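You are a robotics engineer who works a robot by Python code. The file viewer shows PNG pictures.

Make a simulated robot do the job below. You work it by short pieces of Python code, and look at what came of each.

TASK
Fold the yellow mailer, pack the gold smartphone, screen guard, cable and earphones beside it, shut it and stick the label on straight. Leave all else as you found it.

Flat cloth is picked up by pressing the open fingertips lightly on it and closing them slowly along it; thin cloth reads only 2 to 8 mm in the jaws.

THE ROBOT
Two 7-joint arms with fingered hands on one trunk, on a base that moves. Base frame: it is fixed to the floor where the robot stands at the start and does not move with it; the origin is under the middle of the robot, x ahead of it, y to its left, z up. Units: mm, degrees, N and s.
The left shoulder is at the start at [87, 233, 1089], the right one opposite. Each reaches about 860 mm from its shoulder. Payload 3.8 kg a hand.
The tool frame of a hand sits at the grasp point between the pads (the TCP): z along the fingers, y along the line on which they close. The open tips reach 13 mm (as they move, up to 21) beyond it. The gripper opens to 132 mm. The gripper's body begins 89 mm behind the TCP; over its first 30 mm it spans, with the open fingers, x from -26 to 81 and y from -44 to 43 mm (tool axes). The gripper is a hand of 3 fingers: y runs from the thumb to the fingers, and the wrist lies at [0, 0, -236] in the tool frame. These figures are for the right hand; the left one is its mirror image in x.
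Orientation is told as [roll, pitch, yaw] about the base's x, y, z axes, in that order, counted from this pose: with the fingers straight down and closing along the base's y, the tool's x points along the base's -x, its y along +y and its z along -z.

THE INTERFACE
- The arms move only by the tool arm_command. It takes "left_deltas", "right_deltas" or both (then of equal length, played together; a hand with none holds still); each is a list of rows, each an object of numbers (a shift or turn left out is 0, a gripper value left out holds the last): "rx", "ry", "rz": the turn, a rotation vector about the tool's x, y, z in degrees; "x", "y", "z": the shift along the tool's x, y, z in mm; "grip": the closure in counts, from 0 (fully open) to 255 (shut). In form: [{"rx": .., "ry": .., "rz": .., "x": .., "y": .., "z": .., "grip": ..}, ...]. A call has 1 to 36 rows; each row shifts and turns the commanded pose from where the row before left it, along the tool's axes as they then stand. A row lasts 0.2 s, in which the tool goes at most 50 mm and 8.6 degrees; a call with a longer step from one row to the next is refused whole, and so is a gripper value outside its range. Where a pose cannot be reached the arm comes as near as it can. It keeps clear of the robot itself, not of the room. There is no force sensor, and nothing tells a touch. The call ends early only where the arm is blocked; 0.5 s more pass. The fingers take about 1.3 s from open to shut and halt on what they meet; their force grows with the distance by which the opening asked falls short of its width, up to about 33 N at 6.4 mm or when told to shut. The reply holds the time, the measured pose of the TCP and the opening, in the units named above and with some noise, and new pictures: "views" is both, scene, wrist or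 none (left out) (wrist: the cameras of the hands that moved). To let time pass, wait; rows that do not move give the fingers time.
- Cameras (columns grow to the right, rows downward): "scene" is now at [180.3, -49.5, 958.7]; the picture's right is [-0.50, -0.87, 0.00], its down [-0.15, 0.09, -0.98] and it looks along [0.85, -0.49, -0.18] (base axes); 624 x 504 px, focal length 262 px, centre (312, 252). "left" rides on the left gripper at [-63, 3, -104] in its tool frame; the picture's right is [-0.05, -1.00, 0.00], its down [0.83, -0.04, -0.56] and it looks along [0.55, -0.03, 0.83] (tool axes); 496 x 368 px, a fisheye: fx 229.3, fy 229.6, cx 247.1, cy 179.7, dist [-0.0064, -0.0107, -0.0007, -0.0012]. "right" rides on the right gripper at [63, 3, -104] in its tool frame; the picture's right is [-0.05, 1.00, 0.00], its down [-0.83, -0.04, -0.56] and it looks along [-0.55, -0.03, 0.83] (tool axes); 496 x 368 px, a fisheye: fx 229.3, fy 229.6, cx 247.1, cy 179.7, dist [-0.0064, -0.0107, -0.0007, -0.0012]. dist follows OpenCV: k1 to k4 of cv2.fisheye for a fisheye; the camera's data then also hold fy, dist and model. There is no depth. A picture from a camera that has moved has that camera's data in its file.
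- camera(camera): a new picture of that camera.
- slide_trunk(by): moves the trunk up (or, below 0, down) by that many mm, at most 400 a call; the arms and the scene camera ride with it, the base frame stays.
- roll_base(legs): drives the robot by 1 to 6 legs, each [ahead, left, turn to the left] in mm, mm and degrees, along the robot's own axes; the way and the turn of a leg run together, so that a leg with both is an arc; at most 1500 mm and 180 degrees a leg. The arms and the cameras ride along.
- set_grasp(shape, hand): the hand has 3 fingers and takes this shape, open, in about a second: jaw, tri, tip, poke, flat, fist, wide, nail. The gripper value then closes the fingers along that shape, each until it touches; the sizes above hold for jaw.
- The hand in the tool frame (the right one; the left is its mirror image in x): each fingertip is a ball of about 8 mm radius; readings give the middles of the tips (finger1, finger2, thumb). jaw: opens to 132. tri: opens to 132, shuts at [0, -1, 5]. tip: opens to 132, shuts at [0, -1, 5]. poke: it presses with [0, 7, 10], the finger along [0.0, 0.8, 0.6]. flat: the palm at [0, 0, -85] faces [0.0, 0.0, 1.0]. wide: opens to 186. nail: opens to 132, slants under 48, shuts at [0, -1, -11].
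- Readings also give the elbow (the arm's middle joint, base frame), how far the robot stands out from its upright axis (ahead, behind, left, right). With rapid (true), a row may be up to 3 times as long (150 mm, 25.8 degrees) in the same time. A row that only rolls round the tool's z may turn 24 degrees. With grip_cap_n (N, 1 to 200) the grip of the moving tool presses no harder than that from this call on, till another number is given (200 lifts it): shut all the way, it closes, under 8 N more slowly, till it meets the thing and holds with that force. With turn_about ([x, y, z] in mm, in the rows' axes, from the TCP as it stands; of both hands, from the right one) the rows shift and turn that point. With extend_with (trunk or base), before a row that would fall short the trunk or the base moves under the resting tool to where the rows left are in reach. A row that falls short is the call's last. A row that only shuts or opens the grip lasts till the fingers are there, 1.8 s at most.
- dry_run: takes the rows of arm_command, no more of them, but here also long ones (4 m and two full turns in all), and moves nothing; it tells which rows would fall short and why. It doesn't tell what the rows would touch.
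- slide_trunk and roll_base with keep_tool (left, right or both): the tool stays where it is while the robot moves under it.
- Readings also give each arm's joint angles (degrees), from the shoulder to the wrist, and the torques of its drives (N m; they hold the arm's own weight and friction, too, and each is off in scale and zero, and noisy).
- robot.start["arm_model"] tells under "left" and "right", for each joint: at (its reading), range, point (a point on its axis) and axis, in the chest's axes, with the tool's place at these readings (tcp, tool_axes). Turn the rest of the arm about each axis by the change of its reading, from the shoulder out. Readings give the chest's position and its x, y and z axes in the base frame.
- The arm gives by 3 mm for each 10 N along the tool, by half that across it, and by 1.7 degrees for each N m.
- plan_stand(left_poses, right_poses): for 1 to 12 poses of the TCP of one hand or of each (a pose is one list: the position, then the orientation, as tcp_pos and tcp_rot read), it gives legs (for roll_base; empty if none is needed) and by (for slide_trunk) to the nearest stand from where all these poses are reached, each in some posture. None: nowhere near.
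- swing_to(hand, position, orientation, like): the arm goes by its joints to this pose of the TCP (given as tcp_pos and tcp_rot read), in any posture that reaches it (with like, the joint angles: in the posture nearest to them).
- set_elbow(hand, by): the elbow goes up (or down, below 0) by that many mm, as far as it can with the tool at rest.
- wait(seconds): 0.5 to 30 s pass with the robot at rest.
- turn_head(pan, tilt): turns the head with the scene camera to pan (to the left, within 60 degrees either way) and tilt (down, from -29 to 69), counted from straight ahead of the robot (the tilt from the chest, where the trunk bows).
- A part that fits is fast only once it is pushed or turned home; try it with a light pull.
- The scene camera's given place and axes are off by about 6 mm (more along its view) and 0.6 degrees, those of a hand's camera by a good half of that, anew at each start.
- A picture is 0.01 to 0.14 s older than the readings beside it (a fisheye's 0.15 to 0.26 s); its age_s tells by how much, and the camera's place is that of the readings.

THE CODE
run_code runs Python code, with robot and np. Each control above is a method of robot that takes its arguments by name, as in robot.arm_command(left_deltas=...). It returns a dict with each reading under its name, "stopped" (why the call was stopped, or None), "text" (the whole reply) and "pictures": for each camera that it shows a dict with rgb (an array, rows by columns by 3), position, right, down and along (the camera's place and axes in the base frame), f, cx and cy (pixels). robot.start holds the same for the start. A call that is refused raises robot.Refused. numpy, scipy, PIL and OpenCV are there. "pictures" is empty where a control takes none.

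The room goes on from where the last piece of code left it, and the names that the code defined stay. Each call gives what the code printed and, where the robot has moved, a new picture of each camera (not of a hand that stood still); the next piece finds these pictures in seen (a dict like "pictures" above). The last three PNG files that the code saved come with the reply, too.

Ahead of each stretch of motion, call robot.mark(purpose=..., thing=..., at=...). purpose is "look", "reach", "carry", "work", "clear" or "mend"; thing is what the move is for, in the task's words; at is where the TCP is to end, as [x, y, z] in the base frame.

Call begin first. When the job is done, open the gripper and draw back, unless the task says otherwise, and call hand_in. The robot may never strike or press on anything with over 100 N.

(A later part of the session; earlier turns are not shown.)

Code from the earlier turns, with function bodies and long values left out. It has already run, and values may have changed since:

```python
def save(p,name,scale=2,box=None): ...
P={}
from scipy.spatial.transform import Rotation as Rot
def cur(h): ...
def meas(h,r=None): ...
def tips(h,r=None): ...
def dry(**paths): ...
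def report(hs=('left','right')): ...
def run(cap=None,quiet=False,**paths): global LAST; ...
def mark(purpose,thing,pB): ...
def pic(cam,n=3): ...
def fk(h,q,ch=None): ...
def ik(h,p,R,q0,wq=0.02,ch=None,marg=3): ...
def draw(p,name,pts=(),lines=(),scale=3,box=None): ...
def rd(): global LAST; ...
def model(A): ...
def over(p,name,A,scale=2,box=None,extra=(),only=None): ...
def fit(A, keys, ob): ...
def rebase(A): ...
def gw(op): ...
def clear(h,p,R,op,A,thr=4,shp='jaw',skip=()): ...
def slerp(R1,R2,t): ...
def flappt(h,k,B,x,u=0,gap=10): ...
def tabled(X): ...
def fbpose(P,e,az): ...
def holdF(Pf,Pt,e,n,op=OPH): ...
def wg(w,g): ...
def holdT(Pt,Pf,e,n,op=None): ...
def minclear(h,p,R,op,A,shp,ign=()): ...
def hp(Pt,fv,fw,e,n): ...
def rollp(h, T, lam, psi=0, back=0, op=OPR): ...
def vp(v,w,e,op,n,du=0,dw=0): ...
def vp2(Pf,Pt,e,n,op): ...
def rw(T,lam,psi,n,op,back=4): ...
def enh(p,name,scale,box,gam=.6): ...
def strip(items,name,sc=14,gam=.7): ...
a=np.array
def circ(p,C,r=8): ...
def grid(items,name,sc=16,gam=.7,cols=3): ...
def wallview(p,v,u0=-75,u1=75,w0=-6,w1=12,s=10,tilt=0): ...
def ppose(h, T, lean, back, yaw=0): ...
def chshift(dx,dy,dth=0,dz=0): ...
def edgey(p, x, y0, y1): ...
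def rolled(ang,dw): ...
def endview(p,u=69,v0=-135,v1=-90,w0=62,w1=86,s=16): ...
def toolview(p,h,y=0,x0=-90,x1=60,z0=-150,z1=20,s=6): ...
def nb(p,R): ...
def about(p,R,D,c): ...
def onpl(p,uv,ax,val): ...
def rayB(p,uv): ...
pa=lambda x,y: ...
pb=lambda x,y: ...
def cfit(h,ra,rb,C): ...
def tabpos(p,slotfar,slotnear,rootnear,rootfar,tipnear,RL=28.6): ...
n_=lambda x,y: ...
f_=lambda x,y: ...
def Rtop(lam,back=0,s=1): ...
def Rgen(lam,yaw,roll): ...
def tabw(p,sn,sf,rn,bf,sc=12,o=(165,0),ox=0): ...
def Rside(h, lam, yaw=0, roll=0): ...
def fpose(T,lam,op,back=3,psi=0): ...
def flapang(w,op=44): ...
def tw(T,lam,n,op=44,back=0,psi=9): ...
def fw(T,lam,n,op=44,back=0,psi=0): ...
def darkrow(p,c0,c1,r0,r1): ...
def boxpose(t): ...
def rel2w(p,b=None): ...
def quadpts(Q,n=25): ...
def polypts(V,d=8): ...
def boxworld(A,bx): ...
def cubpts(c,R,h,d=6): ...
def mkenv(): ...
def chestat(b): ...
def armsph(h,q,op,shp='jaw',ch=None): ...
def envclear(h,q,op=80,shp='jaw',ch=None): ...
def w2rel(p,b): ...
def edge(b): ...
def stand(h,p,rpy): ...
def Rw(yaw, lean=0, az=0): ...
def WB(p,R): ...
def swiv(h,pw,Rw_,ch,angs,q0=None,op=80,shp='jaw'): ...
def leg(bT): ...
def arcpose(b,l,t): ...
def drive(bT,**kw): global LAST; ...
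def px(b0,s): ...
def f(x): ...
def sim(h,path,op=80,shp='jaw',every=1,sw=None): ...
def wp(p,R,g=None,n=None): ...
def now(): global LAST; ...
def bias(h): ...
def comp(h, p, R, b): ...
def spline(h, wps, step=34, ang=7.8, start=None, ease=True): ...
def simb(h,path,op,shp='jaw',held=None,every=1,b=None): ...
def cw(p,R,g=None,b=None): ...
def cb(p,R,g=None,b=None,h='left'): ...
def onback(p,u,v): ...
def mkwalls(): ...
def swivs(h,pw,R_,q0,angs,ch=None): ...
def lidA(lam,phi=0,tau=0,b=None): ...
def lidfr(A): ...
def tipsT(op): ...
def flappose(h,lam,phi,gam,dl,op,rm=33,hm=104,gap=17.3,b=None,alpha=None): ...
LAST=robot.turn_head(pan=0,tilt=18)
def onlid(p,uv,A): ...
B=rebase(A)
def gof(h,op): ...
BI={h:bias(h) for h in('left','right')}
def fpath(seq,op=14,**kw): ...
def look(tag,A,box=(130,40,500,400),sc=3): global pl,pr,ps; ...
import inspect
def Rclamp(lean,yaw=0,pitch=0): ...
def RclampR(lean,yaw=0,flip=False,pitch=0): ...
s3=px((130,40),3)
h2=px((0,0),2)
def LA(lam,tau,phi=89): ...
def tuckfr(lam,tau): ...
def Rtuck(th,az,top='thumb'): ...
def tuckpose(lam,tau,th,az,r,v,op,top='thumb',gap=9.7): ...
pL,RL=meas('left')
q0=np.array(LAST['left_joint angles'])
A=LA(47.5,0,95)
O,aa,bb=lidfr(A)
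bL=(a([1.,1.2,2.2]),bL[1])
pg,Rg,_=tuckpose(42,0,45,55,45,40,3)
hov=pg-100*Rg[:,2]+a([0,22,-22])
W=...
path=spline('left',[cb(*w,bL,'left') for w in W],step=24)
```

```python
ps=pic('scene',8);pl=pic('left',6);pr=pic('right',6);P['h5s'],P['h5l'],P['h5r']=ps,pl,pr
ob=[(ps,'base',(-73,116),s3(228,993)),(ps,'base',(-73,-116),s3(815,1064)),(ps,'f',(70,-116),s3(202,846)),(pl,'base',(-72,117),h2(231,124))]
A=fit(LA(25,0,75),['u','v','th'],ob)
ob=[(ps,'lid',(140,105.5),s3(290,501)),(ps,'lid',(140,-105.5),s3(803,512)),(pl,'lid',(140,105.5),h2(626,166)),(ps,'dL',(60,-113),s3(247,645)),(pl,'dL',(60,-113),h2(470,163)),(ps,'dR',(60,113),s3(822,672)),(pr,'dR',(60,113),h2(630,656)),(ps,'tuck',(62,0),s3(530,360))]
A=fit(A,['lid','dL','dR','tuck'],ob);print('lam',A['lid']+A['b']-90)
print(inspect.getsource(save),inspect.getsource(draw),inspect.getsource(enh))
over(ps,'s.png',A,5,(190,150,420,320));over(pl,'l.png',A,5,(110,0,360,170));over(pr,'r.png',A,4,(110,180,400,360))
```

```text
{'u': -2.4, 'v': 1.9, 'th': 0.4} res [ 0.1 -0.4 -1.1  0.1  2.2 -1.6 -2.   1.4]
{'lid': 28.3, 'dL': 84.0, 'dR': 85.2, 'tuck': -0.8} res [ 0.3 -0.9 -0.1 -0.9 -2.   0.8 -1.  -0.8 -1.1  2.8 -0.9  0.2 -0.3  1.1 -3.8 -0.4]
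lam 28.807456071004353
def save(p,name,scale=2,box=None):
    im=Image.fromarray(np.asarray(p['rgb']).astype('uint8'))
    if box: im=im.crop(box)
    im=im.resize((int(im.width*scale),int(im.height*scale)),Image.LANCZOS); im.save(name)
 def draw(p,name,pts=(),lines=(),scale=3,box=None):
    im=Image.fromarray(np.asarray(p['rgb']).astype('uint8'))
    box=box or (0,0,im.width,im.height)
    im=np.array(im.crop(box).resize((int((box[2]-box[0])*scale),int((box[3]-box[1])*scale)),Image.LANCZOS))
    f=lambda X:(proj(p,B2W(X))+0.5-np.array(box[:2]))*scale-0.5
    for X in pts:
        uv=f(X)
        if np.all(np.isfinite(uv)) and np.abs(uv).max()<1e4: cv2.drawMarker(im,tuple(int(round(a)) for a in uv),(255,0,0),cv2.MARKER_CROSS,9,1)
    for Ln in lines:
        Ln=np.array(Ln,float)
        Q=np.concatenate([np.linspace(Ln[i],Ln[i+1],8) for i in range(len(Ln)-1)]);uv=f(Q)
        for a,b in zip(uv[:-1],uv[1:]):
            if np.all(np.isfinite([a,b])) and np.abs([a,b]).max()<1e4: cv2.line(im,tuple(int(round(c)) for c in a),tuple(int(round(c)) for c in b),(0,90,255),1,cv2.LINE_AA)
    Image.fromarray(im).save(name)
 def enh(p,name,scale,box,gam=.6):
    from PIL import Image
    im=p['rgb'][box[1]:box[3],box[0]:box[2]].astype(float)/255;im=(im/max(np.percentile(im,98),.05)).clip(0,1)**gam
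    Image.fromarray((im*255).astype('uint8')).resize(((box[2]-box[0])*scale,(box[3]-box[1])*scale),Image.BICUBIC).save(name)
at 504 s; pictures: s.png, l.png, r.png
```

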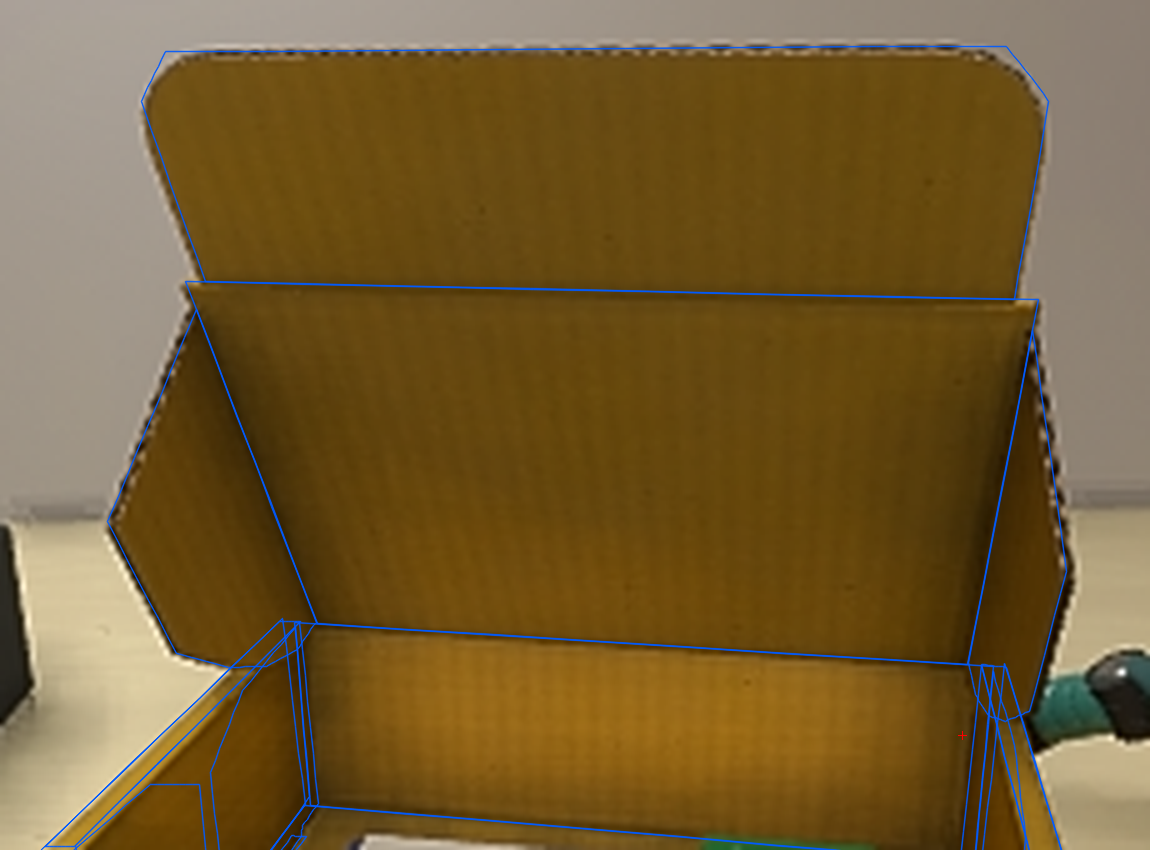

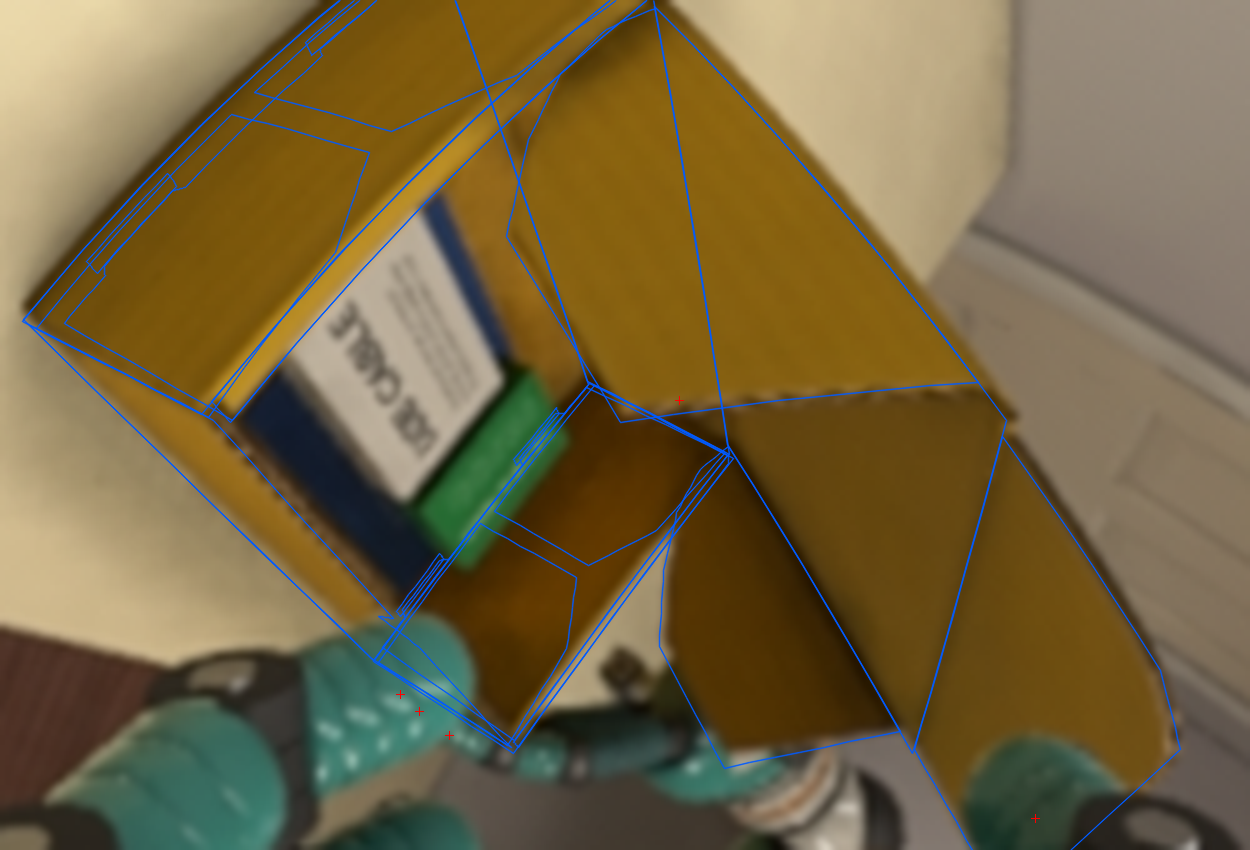

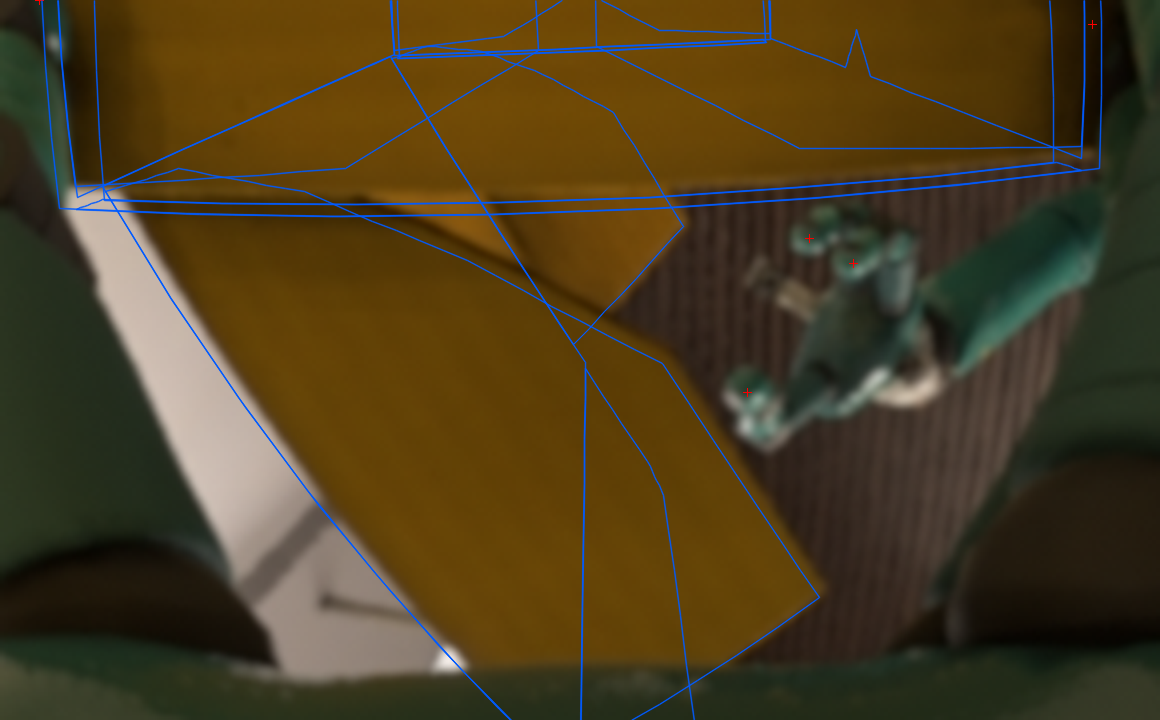

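```python
A=rebase(A);bL=bias('left');print(bL[0])
AZ,VV=55,38
SEQ1=[(29,0,32,47,3),(30,14,53,47,3),(31.5,30,70,47,3),(33.5,50,88,47,3),(37,70,103,47,3)]
SEQ2=[(40,73,100,46,44),(47,78,88,43,46),(55,86,72,40,46),(61,97,60,37,46),(64,105,55,36,46),(68,104,52,35,46),(72,101,50,34,46)]
def tp(e): return tuckpose(e[0],e[1],e[2],AZ,e[3],VV,e[4])
S=SEQ1+SEQ2;q=np.array(LAST['left_joint angles'])
for i in range(len(S)):
  for k in ((0,.5) if i>=4 and i<len(S)-1 else (0,)):
    e=a(S[i])*(1-k)+a(S[min(i+1,len(S)-1)])*k;p,R,X=tp(e);q,er=ik('left',p,R,q)
    m=model(LA(e[0],e[1]))[0]['tuck'];tip=m[2]
    print(e,p.round(),X,'tip',tip[[0,2]].round(),q.round().astype(int),clear('left',p,R,e[4],LA(e[0],e[1]),thr=6))
```

```text
[1.6 0.7 3.6]
[29  0 32 47  3] [-21.  41. 237.] [[47, 10, 38], [55, -10, 30], [36, -9, 44]] tip [-27. 248.] [ 64  56 -41  98 -68  53  16] {'fctip:tuck': 1, 'fcL0:tuck': 5, 'fbtip:tuck': 2, 'fbL0:tuck': 6, 'thtip:tuck': -1, 'thL0:tuck': 3}
[30. 14. 53. 47.  3.] [-33.  41. 227.] [[47, 10, 38], [53, -11, 30], [34, -8, 44]] tip [-42. 238.] [ 53  58 -37 109 -78  38   4] {'fctip:tuck': 0, 'fcL0:tuck': 4, 'fbtip:tuck': 3, 'thtip:tuck': -1, 'thL0:tuck': 2}
[31.5 30.  70.  47.   3. ] [-44.  41. 214.] [[47, 10, 38], [53, -11, 30], [34, -8, 44]] tip [-57. 221.] [ 42  57 -34 114 -83  28 -12] {'fctip:tuck': 0, 'fcL0:tuck': 4, 'fbtip:tuck': 3, 'thtip:tuck': -1, 'thL0:tuck': 3}
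[33.5 50.  88.  47.   3. ] [-55.  41. 194.] [[47, 10, 38], [55, -10, 30], [35, -9, 44]] tip [-68. 195.] [ 29  46 -25 114 -77  26 -45] {'fctip:tuck': 1, 'fcL0:tuck': 5, 'fbtip:tuck': 2, 'thtip:tuck': -1, 'thL0:tuck': 3}
[ 37  70 103  47   3] [-61.  41. 169.] [[47, 10, 38], [58, -9, 30], [38, -10, 44]] tip [-73. 165.] [ 20  31 -16 108 -68  36 -79] {'fctip:tuck': 2, 'fcL0:tuck': 6, 'fbtip:tuck': 1, 'fbL0:tuck': 4, 'thtip:tuck': -1, 'thL0:tuck': 3}
[ 38.5  71.5 101.5  46.5  23.5] [-62.  41. 154.] [[46, 10, 38], [62, -28, 30], [42, -31, 44]] tip [-75. 160.] [ 19  31 -16 107 -68  36 -79] {'thtip:tuck': -1, 'thL0:tuck': 4}
[ 40  73 100  46  44] [-62.  41. 140.] [[46, 10, 38], [69, -47, 30], [49, -51, 44]] tip [-76. 155.] [ 18  30 -17 106 -68  37 -80] {'fcL1:f': 5, 'fcL2:f': 1, 'thtip:tuck': -1, 'thL0:tuck': 4}
[43.5 75.5 94.  44.5 45. ] [-69.  41. 129.] [[45, 10, 38], [79, -42, 30], [61, -50, 44]] tip [-80. 143.] [ 18  34 -19 108 -71  34 -71] {'fcL1:f': -3, 'fcL2:f': -1, 'thtip:tuck': -1, 'thL0:tuck': 4}
[47 78 88 43 46] [-76.  41. 119.] [[43, 10, 38], [88, -34, 30], [72, -46, 44]] tip [-82. 132.] [ 19  38 -22 110 -73  31 -62] {'fcL0:f': -3, 'fcL1:f': -6, 'thtip:tuck': -1, 'thL0:tuck': 4}
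[51.  82.  80.  41.5 46. ] [-83.  41. 108.] [[42, 10, 38], [97, -20, 30], [85, -36, 44]] tip [-83. 118.] [ 20  42 -26 112 -78  29 -48] {'fctip:f': -4, 'fcL0:f': -2, 'fcL1:f': 5, 'thtip:tuck': -1, 'thL0:tuck': 4}
[55 86 72 40 46] [-88.  41.  98.] [[40, 10, 38], [101, -4, 30], [94, -22, 44]] tip [-83. 104.] [ 22  46 -29 113 -82  29 -35] {'fctip:f': 5, 'thtip:tuck': -1, 'thL0:tuck': 3}
[58.  91.5 66.  38.5 46. ] [-91.  41.  90.] [[39, 10, 38], [101, 12, 30], [99, -8, 44]] tip [-79.  92.] [ 24  48 -31 113 -84  30 -27] {'thtip:tuck': -1, 'thL0:tuck': 2}
[61 97 60 37 46] [-92.  41.  83.] [[37, 10, 38], [97, 28, 30], [100, 8, 44]] tip [-75.  82.] [ 26  50 -33 113 -86  32 -19] {'thtip:tuck': -1, 'thL0:tuck': 1}
[ 62.5 101.   57.5  36.5  46. ] [-92.  41.  79.] [[36, 10, 38], [94, 36, 30], [99, 17, 44]] tip [-71.  77.] [ 27  50 -33 112 -86  33 -16] {'thtip:tuck': -1, 'thL0:tuck': 1, 'thL1:tuck': 4}
[ 64 105  55  36  46] [-91.  41.  75.] [[36, 10, 38], [89, 43, 30], [97, 26, 44]] tip [-67.  72.] [ 28  50 -34 112 -86  34 -14] {'thtip:tuck': -1, 'thL0:tuck': 0, 'thL1:tuck': 2}
[ 66.  104.5  53.5  35.5  46. ] [-93.  41.  71.] [[35, 10, 38], [87, 46, 30], [96, 29, 44]] tip [-67.  67.] [ 28  50 -34 112 -86  34 -13] {'thtip:tuck': -1, 'thL0:tuck': 0, 'thL1:tuck': 1}
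[ 68 104  52  35  46] [-94.  41.  68.] [[35, 10, 38], [84, 49, 30], [94, 32, 44]] tip [-68.  63.] [ 28  50 -35 111 -86  35 -11] {'thtip:tuck': -1, 'thL0:tuck': 0, 'thL1:tuck': 0}
[ 70.  102.5  51.   34.5  46. ] [-96.  41.  64.] [[34, 10, 38], [83, 50, 30], [93, 33, 44]] tip [-69.  58.] [ 28  51 -35 111 -86  35 -11] {'thtip:f': 6, 'thtip:tuck': -1, 'thL0:tuck': -1, 'thL1:tuck': 0}
[ 72 101  50  34  46] [-98.  41.  60.] [[34, 10, 38], [81, 51, 30], [92, 35, 44]] tip [-70.  53.] [ 28  51 -35 111 -86  35 -10] {'thtip:f': 2, 'thtip:tuck': -1, 'thL0:tuck': -1, 'thL1:tuck': -1}
at 504 s; pictures: none, as the robot has not moved
```

```python
A=LA(28.8,-0.8,84.5);pg,Rg,_=tuckpose(28.8,-0.8,31,AZ,47,VV,3);C,t,n=tuckfr(28.8,-0.8);pL,RL=meas('left')
W=[(C+64*t-22*n+a([0,132,0]),slerp(RL,Rg,.6),gw(56)),(pg-48*Rg[:,2]-2*t,Rg,gw(40)),(pg,Rg,gw(34))]
path=spline('left',[cb(*w,bL,'left') for w in W],step=24)
cl=[clear('left',p+bL[0],bL[1]@R,186*(1-g/255),A,thr=9) for p,R,g in path];print(cl)
simb('left',path,50,every=3,b=bL);d=dry(left=path)
if 'every row' in d['text'] and not any(cl):
    mark('reach','mailer tuck flap',pg);r=run(left=path);look('i1',A,box=(130,40,500,400))
    print([[int(round((x-C)@t)),int(round((x-C)@n)),int(round(x[1]))] for x in tips('left')]);over(pl,'l.png',A,2,only=('tuck','lid','dL'))
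```

```text
[{}, {}, {}, {}, {}, {}, {}]
0 [ 519  -64 1062] [ 41  74 -27 113 -66  44 -11] 0.0 el [ 164  271 1127] {'card': (120, 'cam'), 'disp': (156, 'fcL0'), 'box': (111, 'fctip'), 'wall': (293, 'upper')} 
3 [ 554 -116 1105] [ 60  64 -36 100 -62  57   9] 0.0 el [ 245  231 1140] {'card': (149, 'wrist'), 'disp': (177, 'cam'), 'box': (98, 'thL1'), 'wall': (342, 'upper')} 
6 [ 568 -177 1087] [ 65  56 -42  97 -67  53  16] 0.0 el [ 282  198 1131] {'card': (165, 'wrist'), 'disp': (169, 'cam'), 'box': (82, 'thL1'), 'wall': (380, 'upper')} 
every row is in reach
left fingertips at the last pose, as now bent (base frame): [[543.0, -172.0, 1057.0], [532.0, -186.0, 1074.0], [600.0, -182.0, 1103.0]]
left at [-21.7  41.9 237.3] err [-0.5  1.3  3.5] rot [ 0.1 -0.1 -0.1] w 33.8 q [ 65  57 -42  98 -67  53  17] 
   tips [[-35.9, 44.0, 214.2], [-46.4, 30.8, 230.2], [2.5, 38.2, 248.5]]
[[36, -25, 44], [55, -27, 31], [48, 25, 38]]
at 506 s; pictures: scene, left, s.png, r.png, l.png
```

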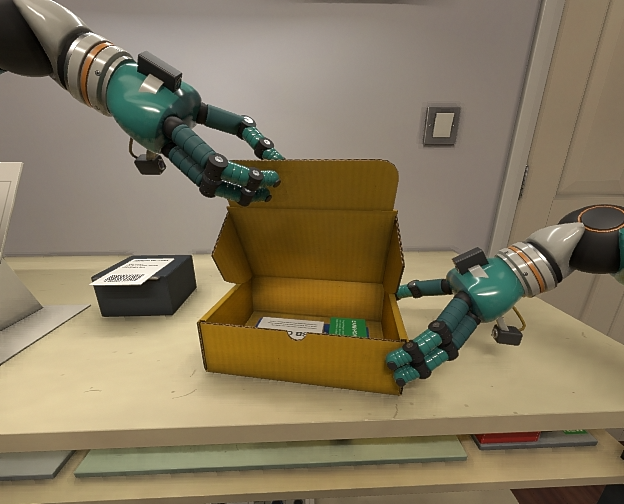

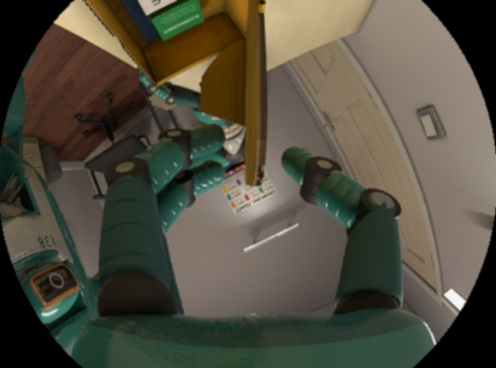

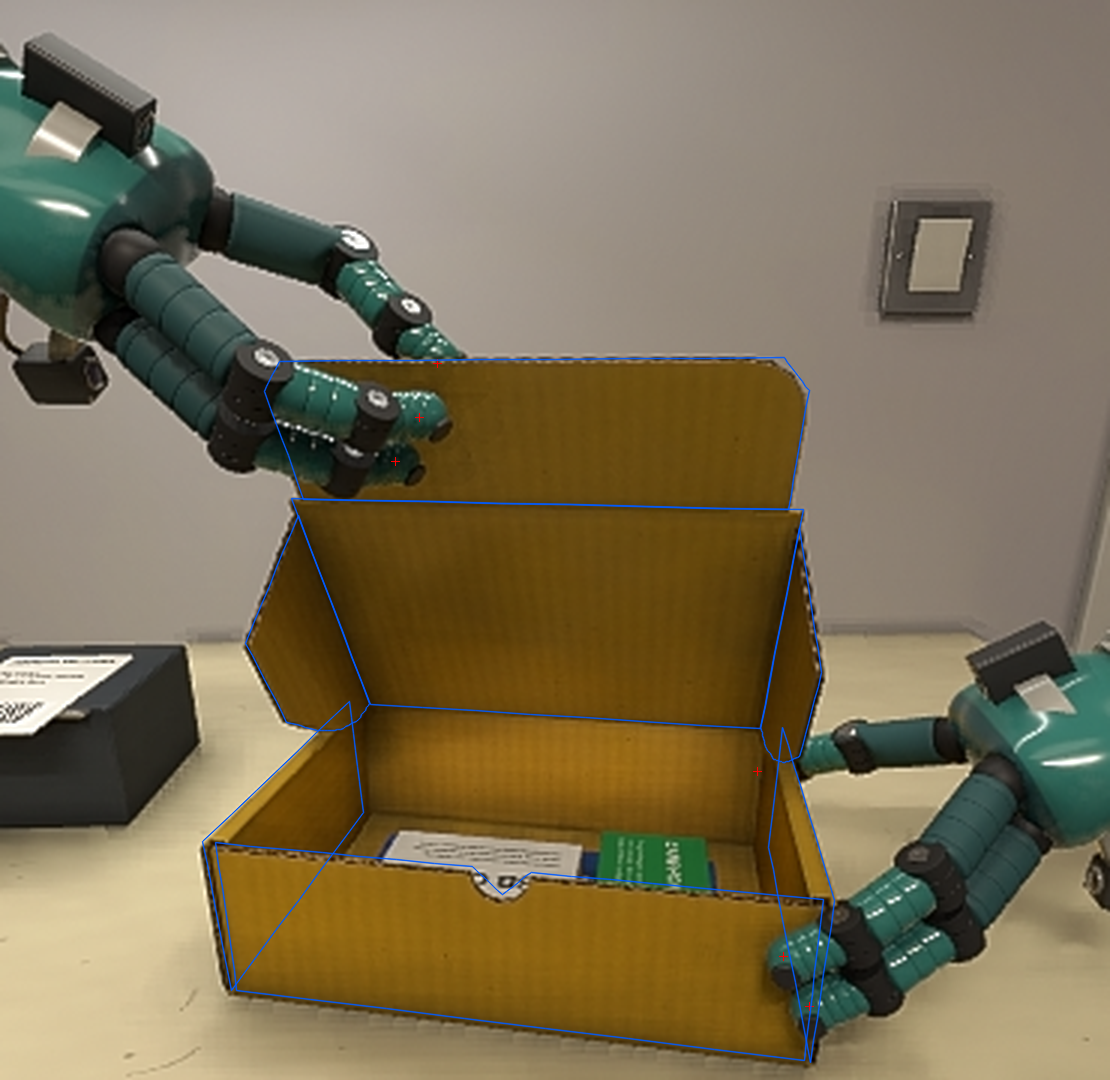

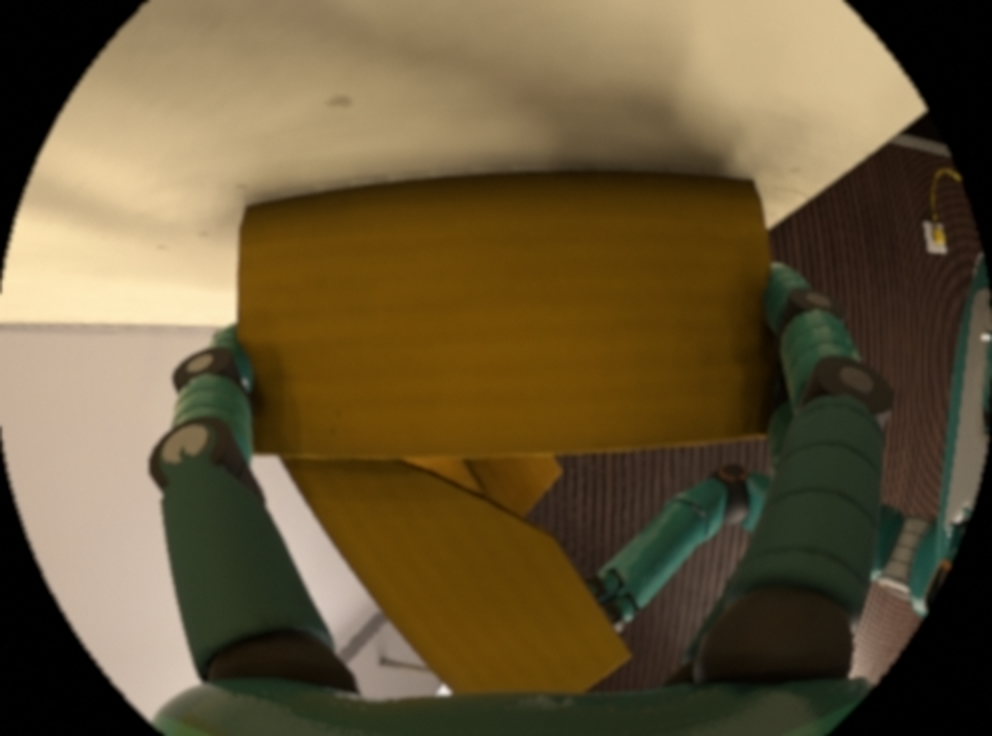

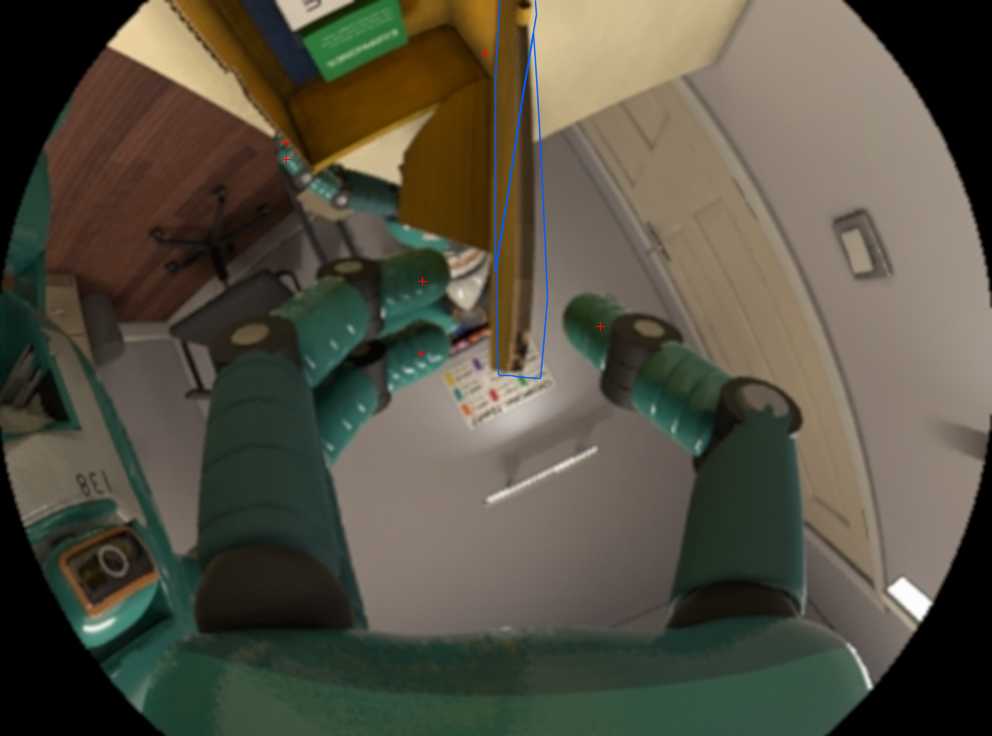

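```python
bL=bias('left');p,R=cur('left');mark('work','mailer tuck flap',tp(SEQ1[-1])[0])
r=run(left=[(p,R,255)],quiet=True);rd();report(['left'])
W=[cb(*tp(e)[:2],255,bL,'left') for e in SEQ1[1:3]]
path=spline('left',W,step=9,ang=6.5);r=run(left=path);report(['right']);look('i2',LA(31.5,30,86));over(pl,'l.png',LA(31.5,30,86),2,only=('tuck','lid','dL'))
```

```text
left at [-20.7  40.5 237.7] err [ 0.5 -0.1  3.9] rot [ 0.2 -0.2 -0.1] w 0.1 q [ 65  57 -42  98 -67  53  17] 
   tips [[-20.2, 43.8, 223.1], [-30.3, 30.6, 240.7], [-14.4, 38.4, 240.0]]
left at [-43.4  42.2 214.6] err [0.5 2.3 4.5] rot [-0.  -0.3 -0. ] w 0.5 q [ 43  58 -35 114 -82  26 -12] 
   tips [[-33.4, 45.8, 202.6], [-52.5, 31.9, 212.0], [-39.0, 39.4, 221.5]]
right at [  -1.3 -107.3   43.9] err [-0.1 -0.9  5.6] rot [-0.1 -0.5  0.2] w 145.9 q [ 38  40 -24  86 -83  67  30] 
   tips [[-79.9, -111.0, 32.2], [-81.6, -100.3, 54.1], [77.1, -107.3, 42.9]]
at 510 s; pictures: scene, left, s.png, r.png, l.png
```

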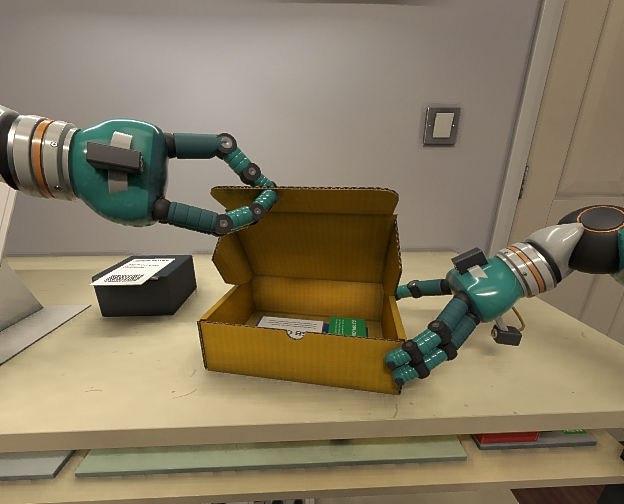

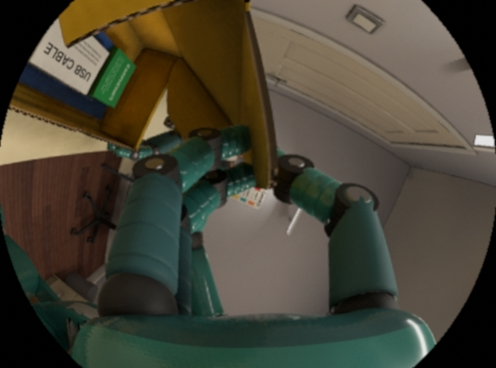

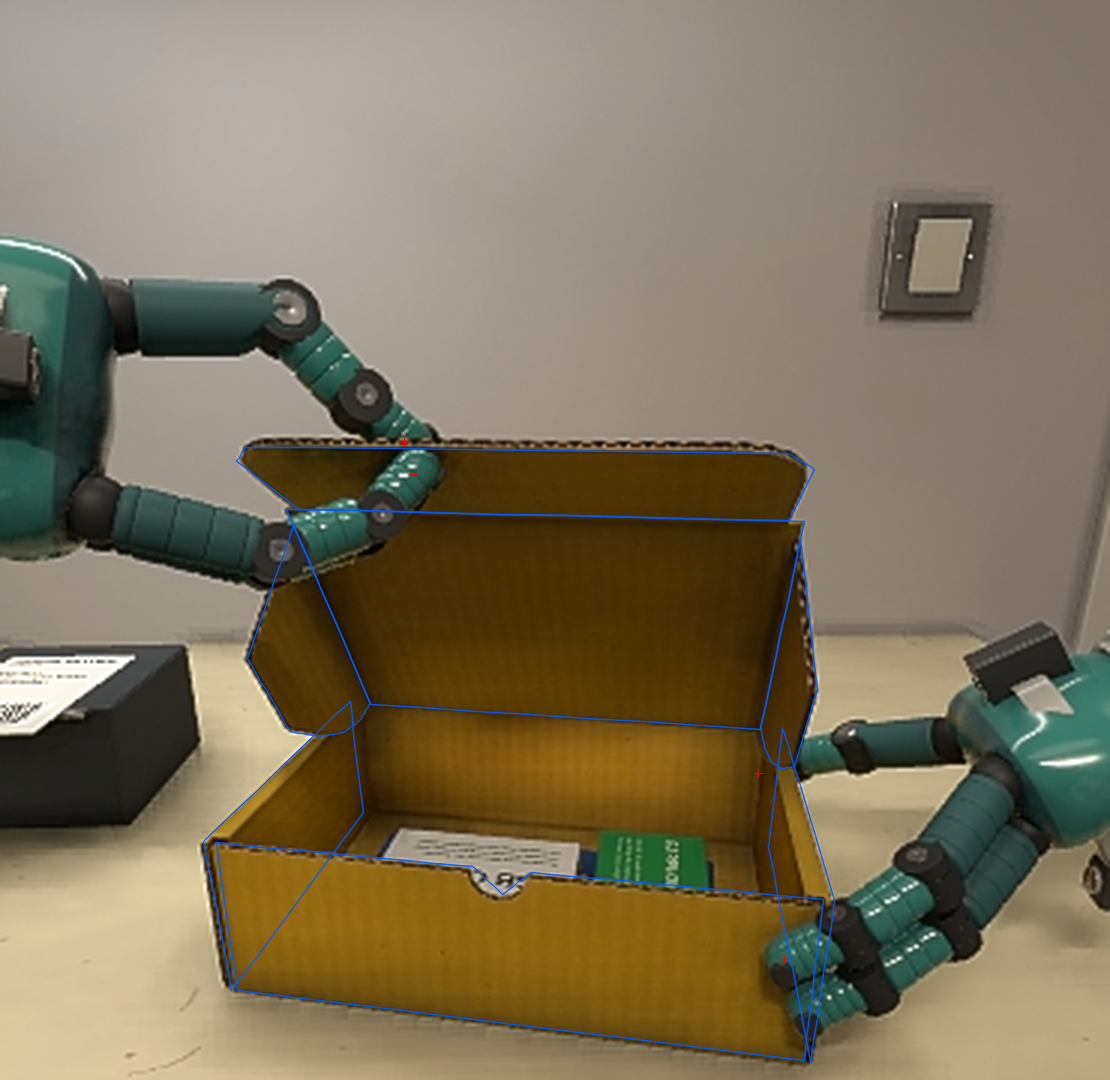

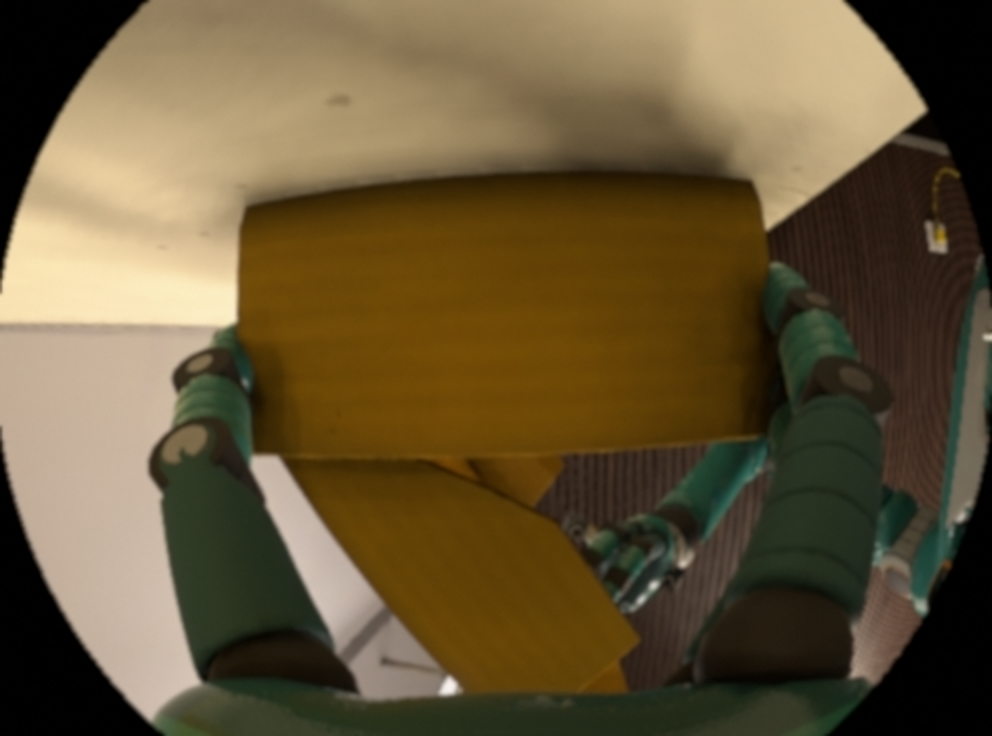

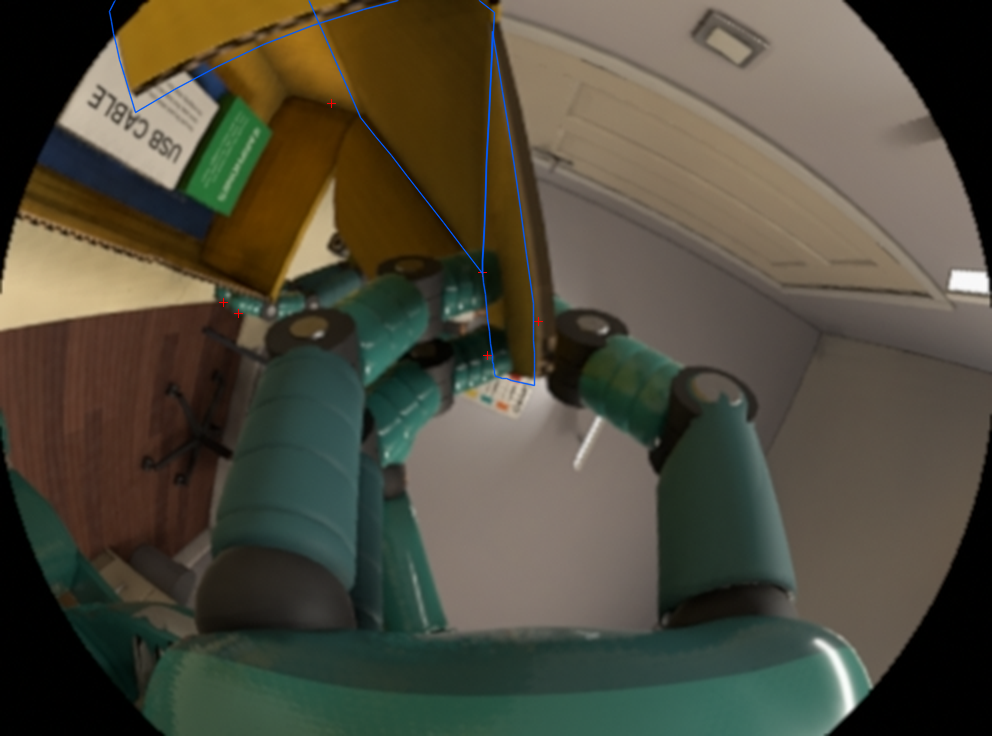

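```python
W=[cb(*tp(e)[:2],255,bL,'left') for e in [(33.5,51,89,47,3),(37,75,107,47,3)]]
path=spline('left',W,step=11,ang=7);r=run(left=path);A=LA(37,75,88);look('i3',A);over(pl,'l.png',A,2,only=('tuck','lid','dL','f'))
```

```text
left at [-59.9  42.2 165.6] err [-0.5  2.3  4.3] rot [ 0.3 -0.7 -0. ] w 0.2 q [ 19  29 -15 105 -64  38 -89] 
   tips [[-46.5, 45.3, 164.1], [-65.0, 31.5, 157.9], [-60.6, 39.3, 173.8]]
at 512 s; pictures: scene, left, s.png, r.png, l.png
```

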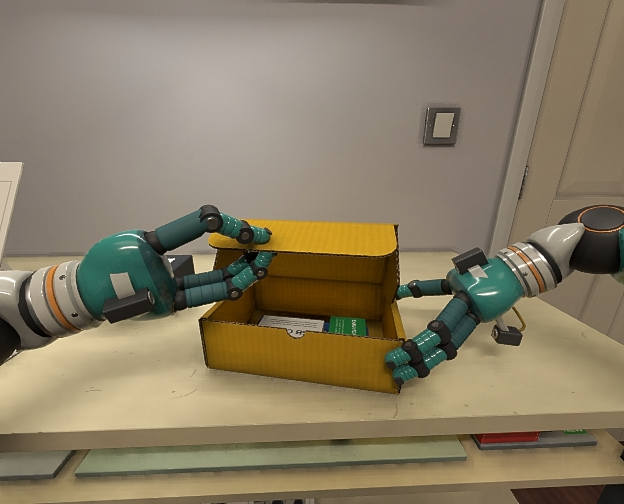

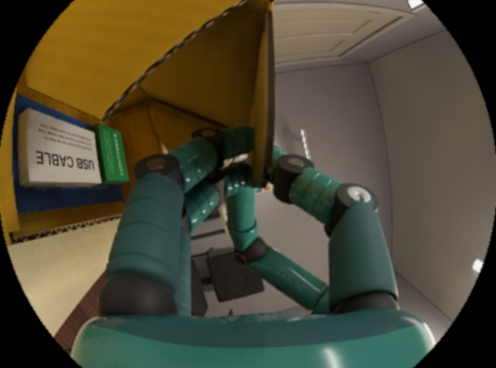

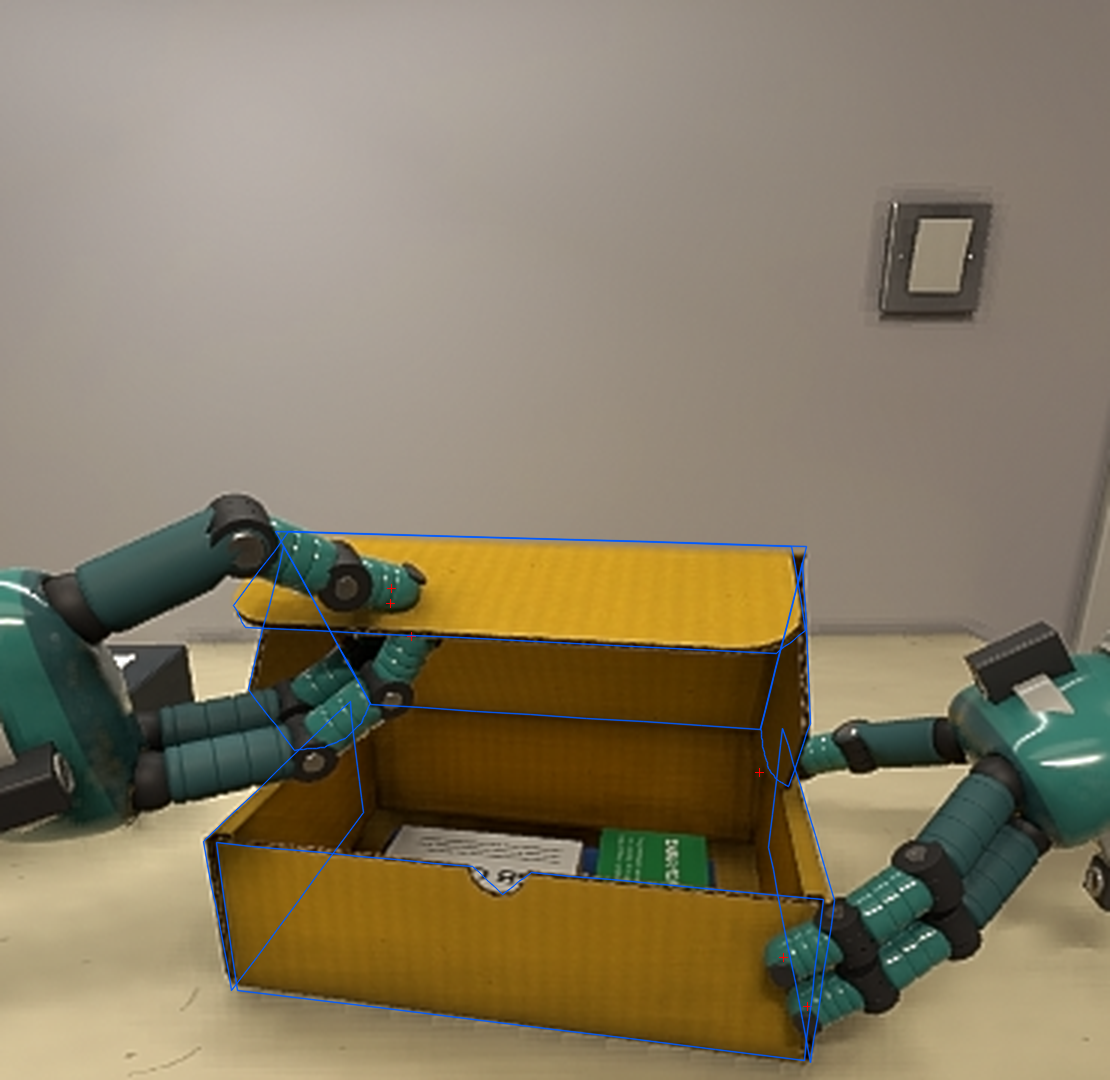

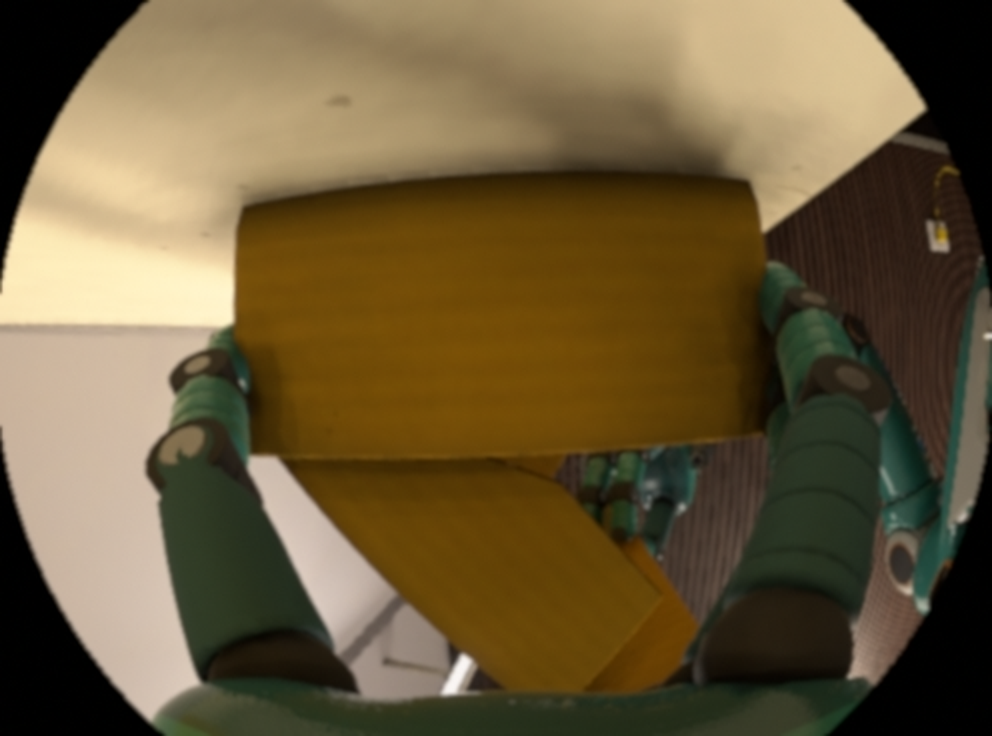

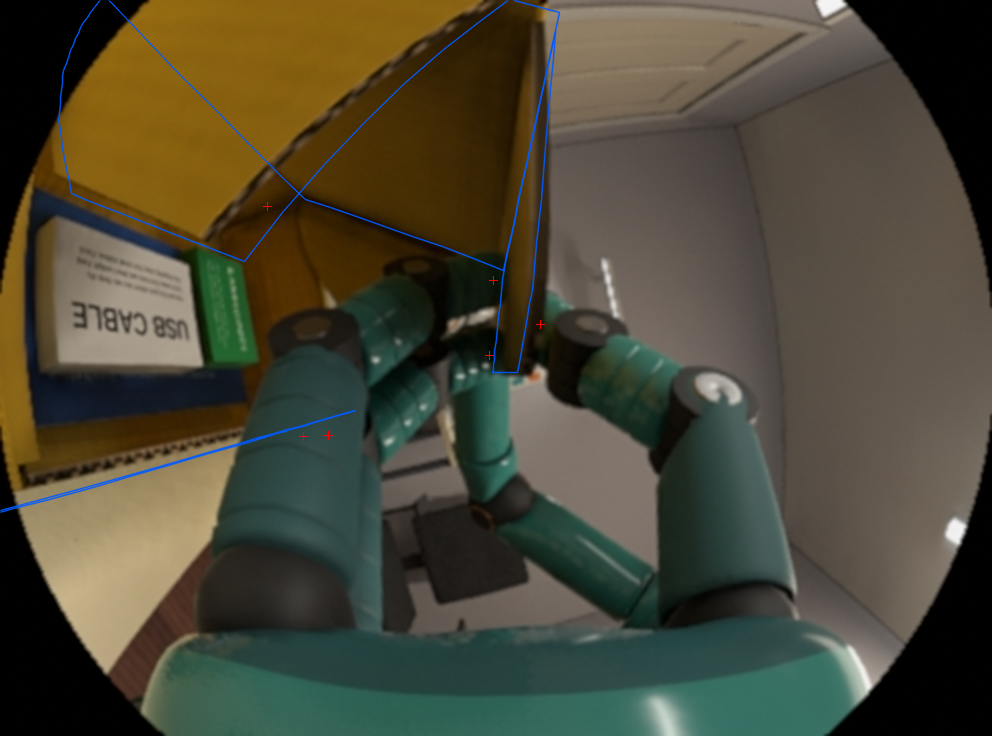

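```python
ob=[(ps,'base',(-73,116),s3(236,986)),(ps,'base',(-73,-116),s3(814,1059)),(ps,'f',(70,-116),s3(204,838))]
A=fit(A,['u','v','th'],ob)
ob=[(ps,'lid',(140,-105.5),s3(806,549)),(pl,'dL',(60,-113),h2(204,240)),(ps,'tuck',(62,-60),s3(690,647)),(pl,'f',(70,-105),h2(24,486))]
A=fit(A,['lid','dL','tuck','f'],ob);print('lam',A['lid']+A['b']-90)
def seqpath(S,ns,b):
    out=[]
    for i,n_ in enumerate(ns):
        for k in np.arange(1,n_+1)/n_:
            e=a(S[i],float)*(1-k)+a(S[i+1],float)*k;p,R,X=tp(e);out.append((e,cb(p,R,gw(e[4]),b,'left')))
    return out
S=[(38,74,107,47,2),(38.5,76,90,45,46),(42,79,72,42,46),(50,85,62,40,46),(57,92,60,38,46)]
o=seqpath(S,[5,3,3,3],bL)
for e,(p,R,g) in o: print(e.round(),p.round(),clear('left',p+bL[0],bL[1]@R,e[4],LA(e[0],e[1]),thr=7))
dry(left=[x[1] for x in o]);
```

```text
{'u': 2.4, 'v': -0.8, 'th': -0.0} res [-0.7  0.5 -0.4  0.1  3.6 -0.1]
{'lid': 37.7, 'dL': 80.2, 'tuck': 71.2, 'f': 89.3} res [ 0.7  0.7  0.1 -0.1 -2.7 -0.1 26.7 -0.3]
lam 38.24280871332439
[ 38.  74. 104.  47.  11.] [-61.  40. 156.] {'thtip:tuck': -1, 'thL0:tuck': 4}
[ 38.  75. 100.  46.  20.] [-61.  40. 151.] {'thtip:tuck': -1, 'thL0:tuck': 4}
[38. 75. 97. 46. 28.] [-61.  40. 146.] {'thtip:tuck': -1, 'thL0:tuck': 4}
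[38. 76. 93. 45. 37.] [-62.  40. 141.] {'thtip:tuck': -1, 'thL0:tuck': 4}
[38. 76. 90. 45. 46.] [-63.  40. 137.] {'fcL1:f': 6, 'fcL2:f': 5, 'thtip:tuck': -1, 'thL0:tuck': 4}
[40. 77. 84. 44. 46.] [-67.  40. 134.] {'thtip:tuck': -1, 'thL0:tuck': 4}
[41. 78. 78. 43. 46.] [-71.  40. 132.] {'thtip:tuck': -1, 'thL0:tuck': 4}
[42. 79. 72. 42. 46.] [-75.  40. 130.] {'thtip:tuck': -1, 'thL0:tuck': 4}
[45. 81. 69. 41. 46.] [-80.  40. 123.] {'thtip:tuck': -1, 'thL0:tuck': 4}
[47. 83. 65. 41. 46.] [-84.  40. 117.] {'thtip:tuck': -1, 'thL0:tuck': 3}
[50. 85. 62. 40. 46.] [-88.  40. 110.] {'thtip:tuck': -1, 'thL0:tuck': 3}
[52. 87. 61. 39. 46.] [-89.  40. 104.] {'thtip:tuck': -1, 'thL0:tuck': 3}
[55. 90. 61. 39. 46.] [-91.  40.  97.] {'thtip:tuck': -1, 'thL0:tuck': 2}
[57. 92. 60. 38. 46.] [-92.  40.  91.] {'thtip:tuck': -1, 'thL0:tuck': 2}
every row is in reach
left fingertips at the last pose, as now bent (base frame): [[505.0, -170.0, 932.0], [487.0, -182.0, 942.0], [502.0, -175.0, 949.0]]
at 512 s; pictures: scene
```

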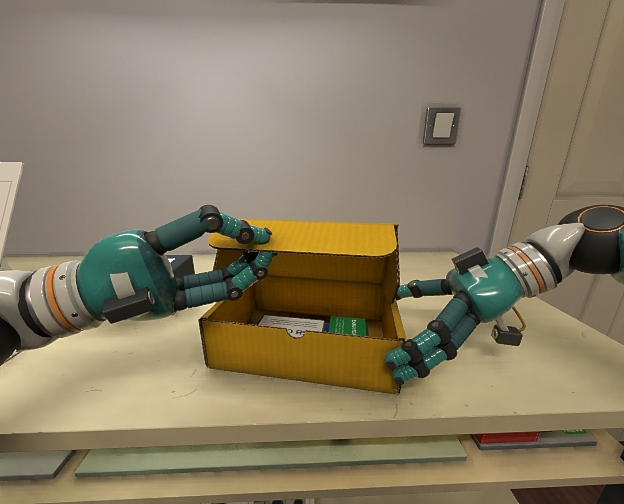

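```python
A=rebase(dict(A,u=3,v=-.5,th=-.3));bL=(a([0.3,1.5,3.8]),bL[1])
S=[(38.3,72,107,46,2),(38.5,76,88,45,46),(42,79,71,42,46),(50,85,62,40,46)]
o=seqpath(S,[5,3,3],bL);mark('work','mailer tuck flap',o[-1][1][0])
r=run(left=[x[1] for x in o]);A=LA(50,85,88);look('i4',A);over(pl,'l.png',A,2,only=('tuck','lid','dL','f'))
```

```text
left at [-87.7  42.6 113.9] err [0.8 2.8 4. ] rot [-0.1 -0.9 -0. ] w 43.9 q [ 33  57 -39 115 -79  24 -20] 
   tips [[-90.0, 45.1, 80.8], [-108.2, 31.5, 89.2], [-71.3, 39.9, 140.6]]
at 515 s; pictures: scene, left, s.png, r.png, l.png
```

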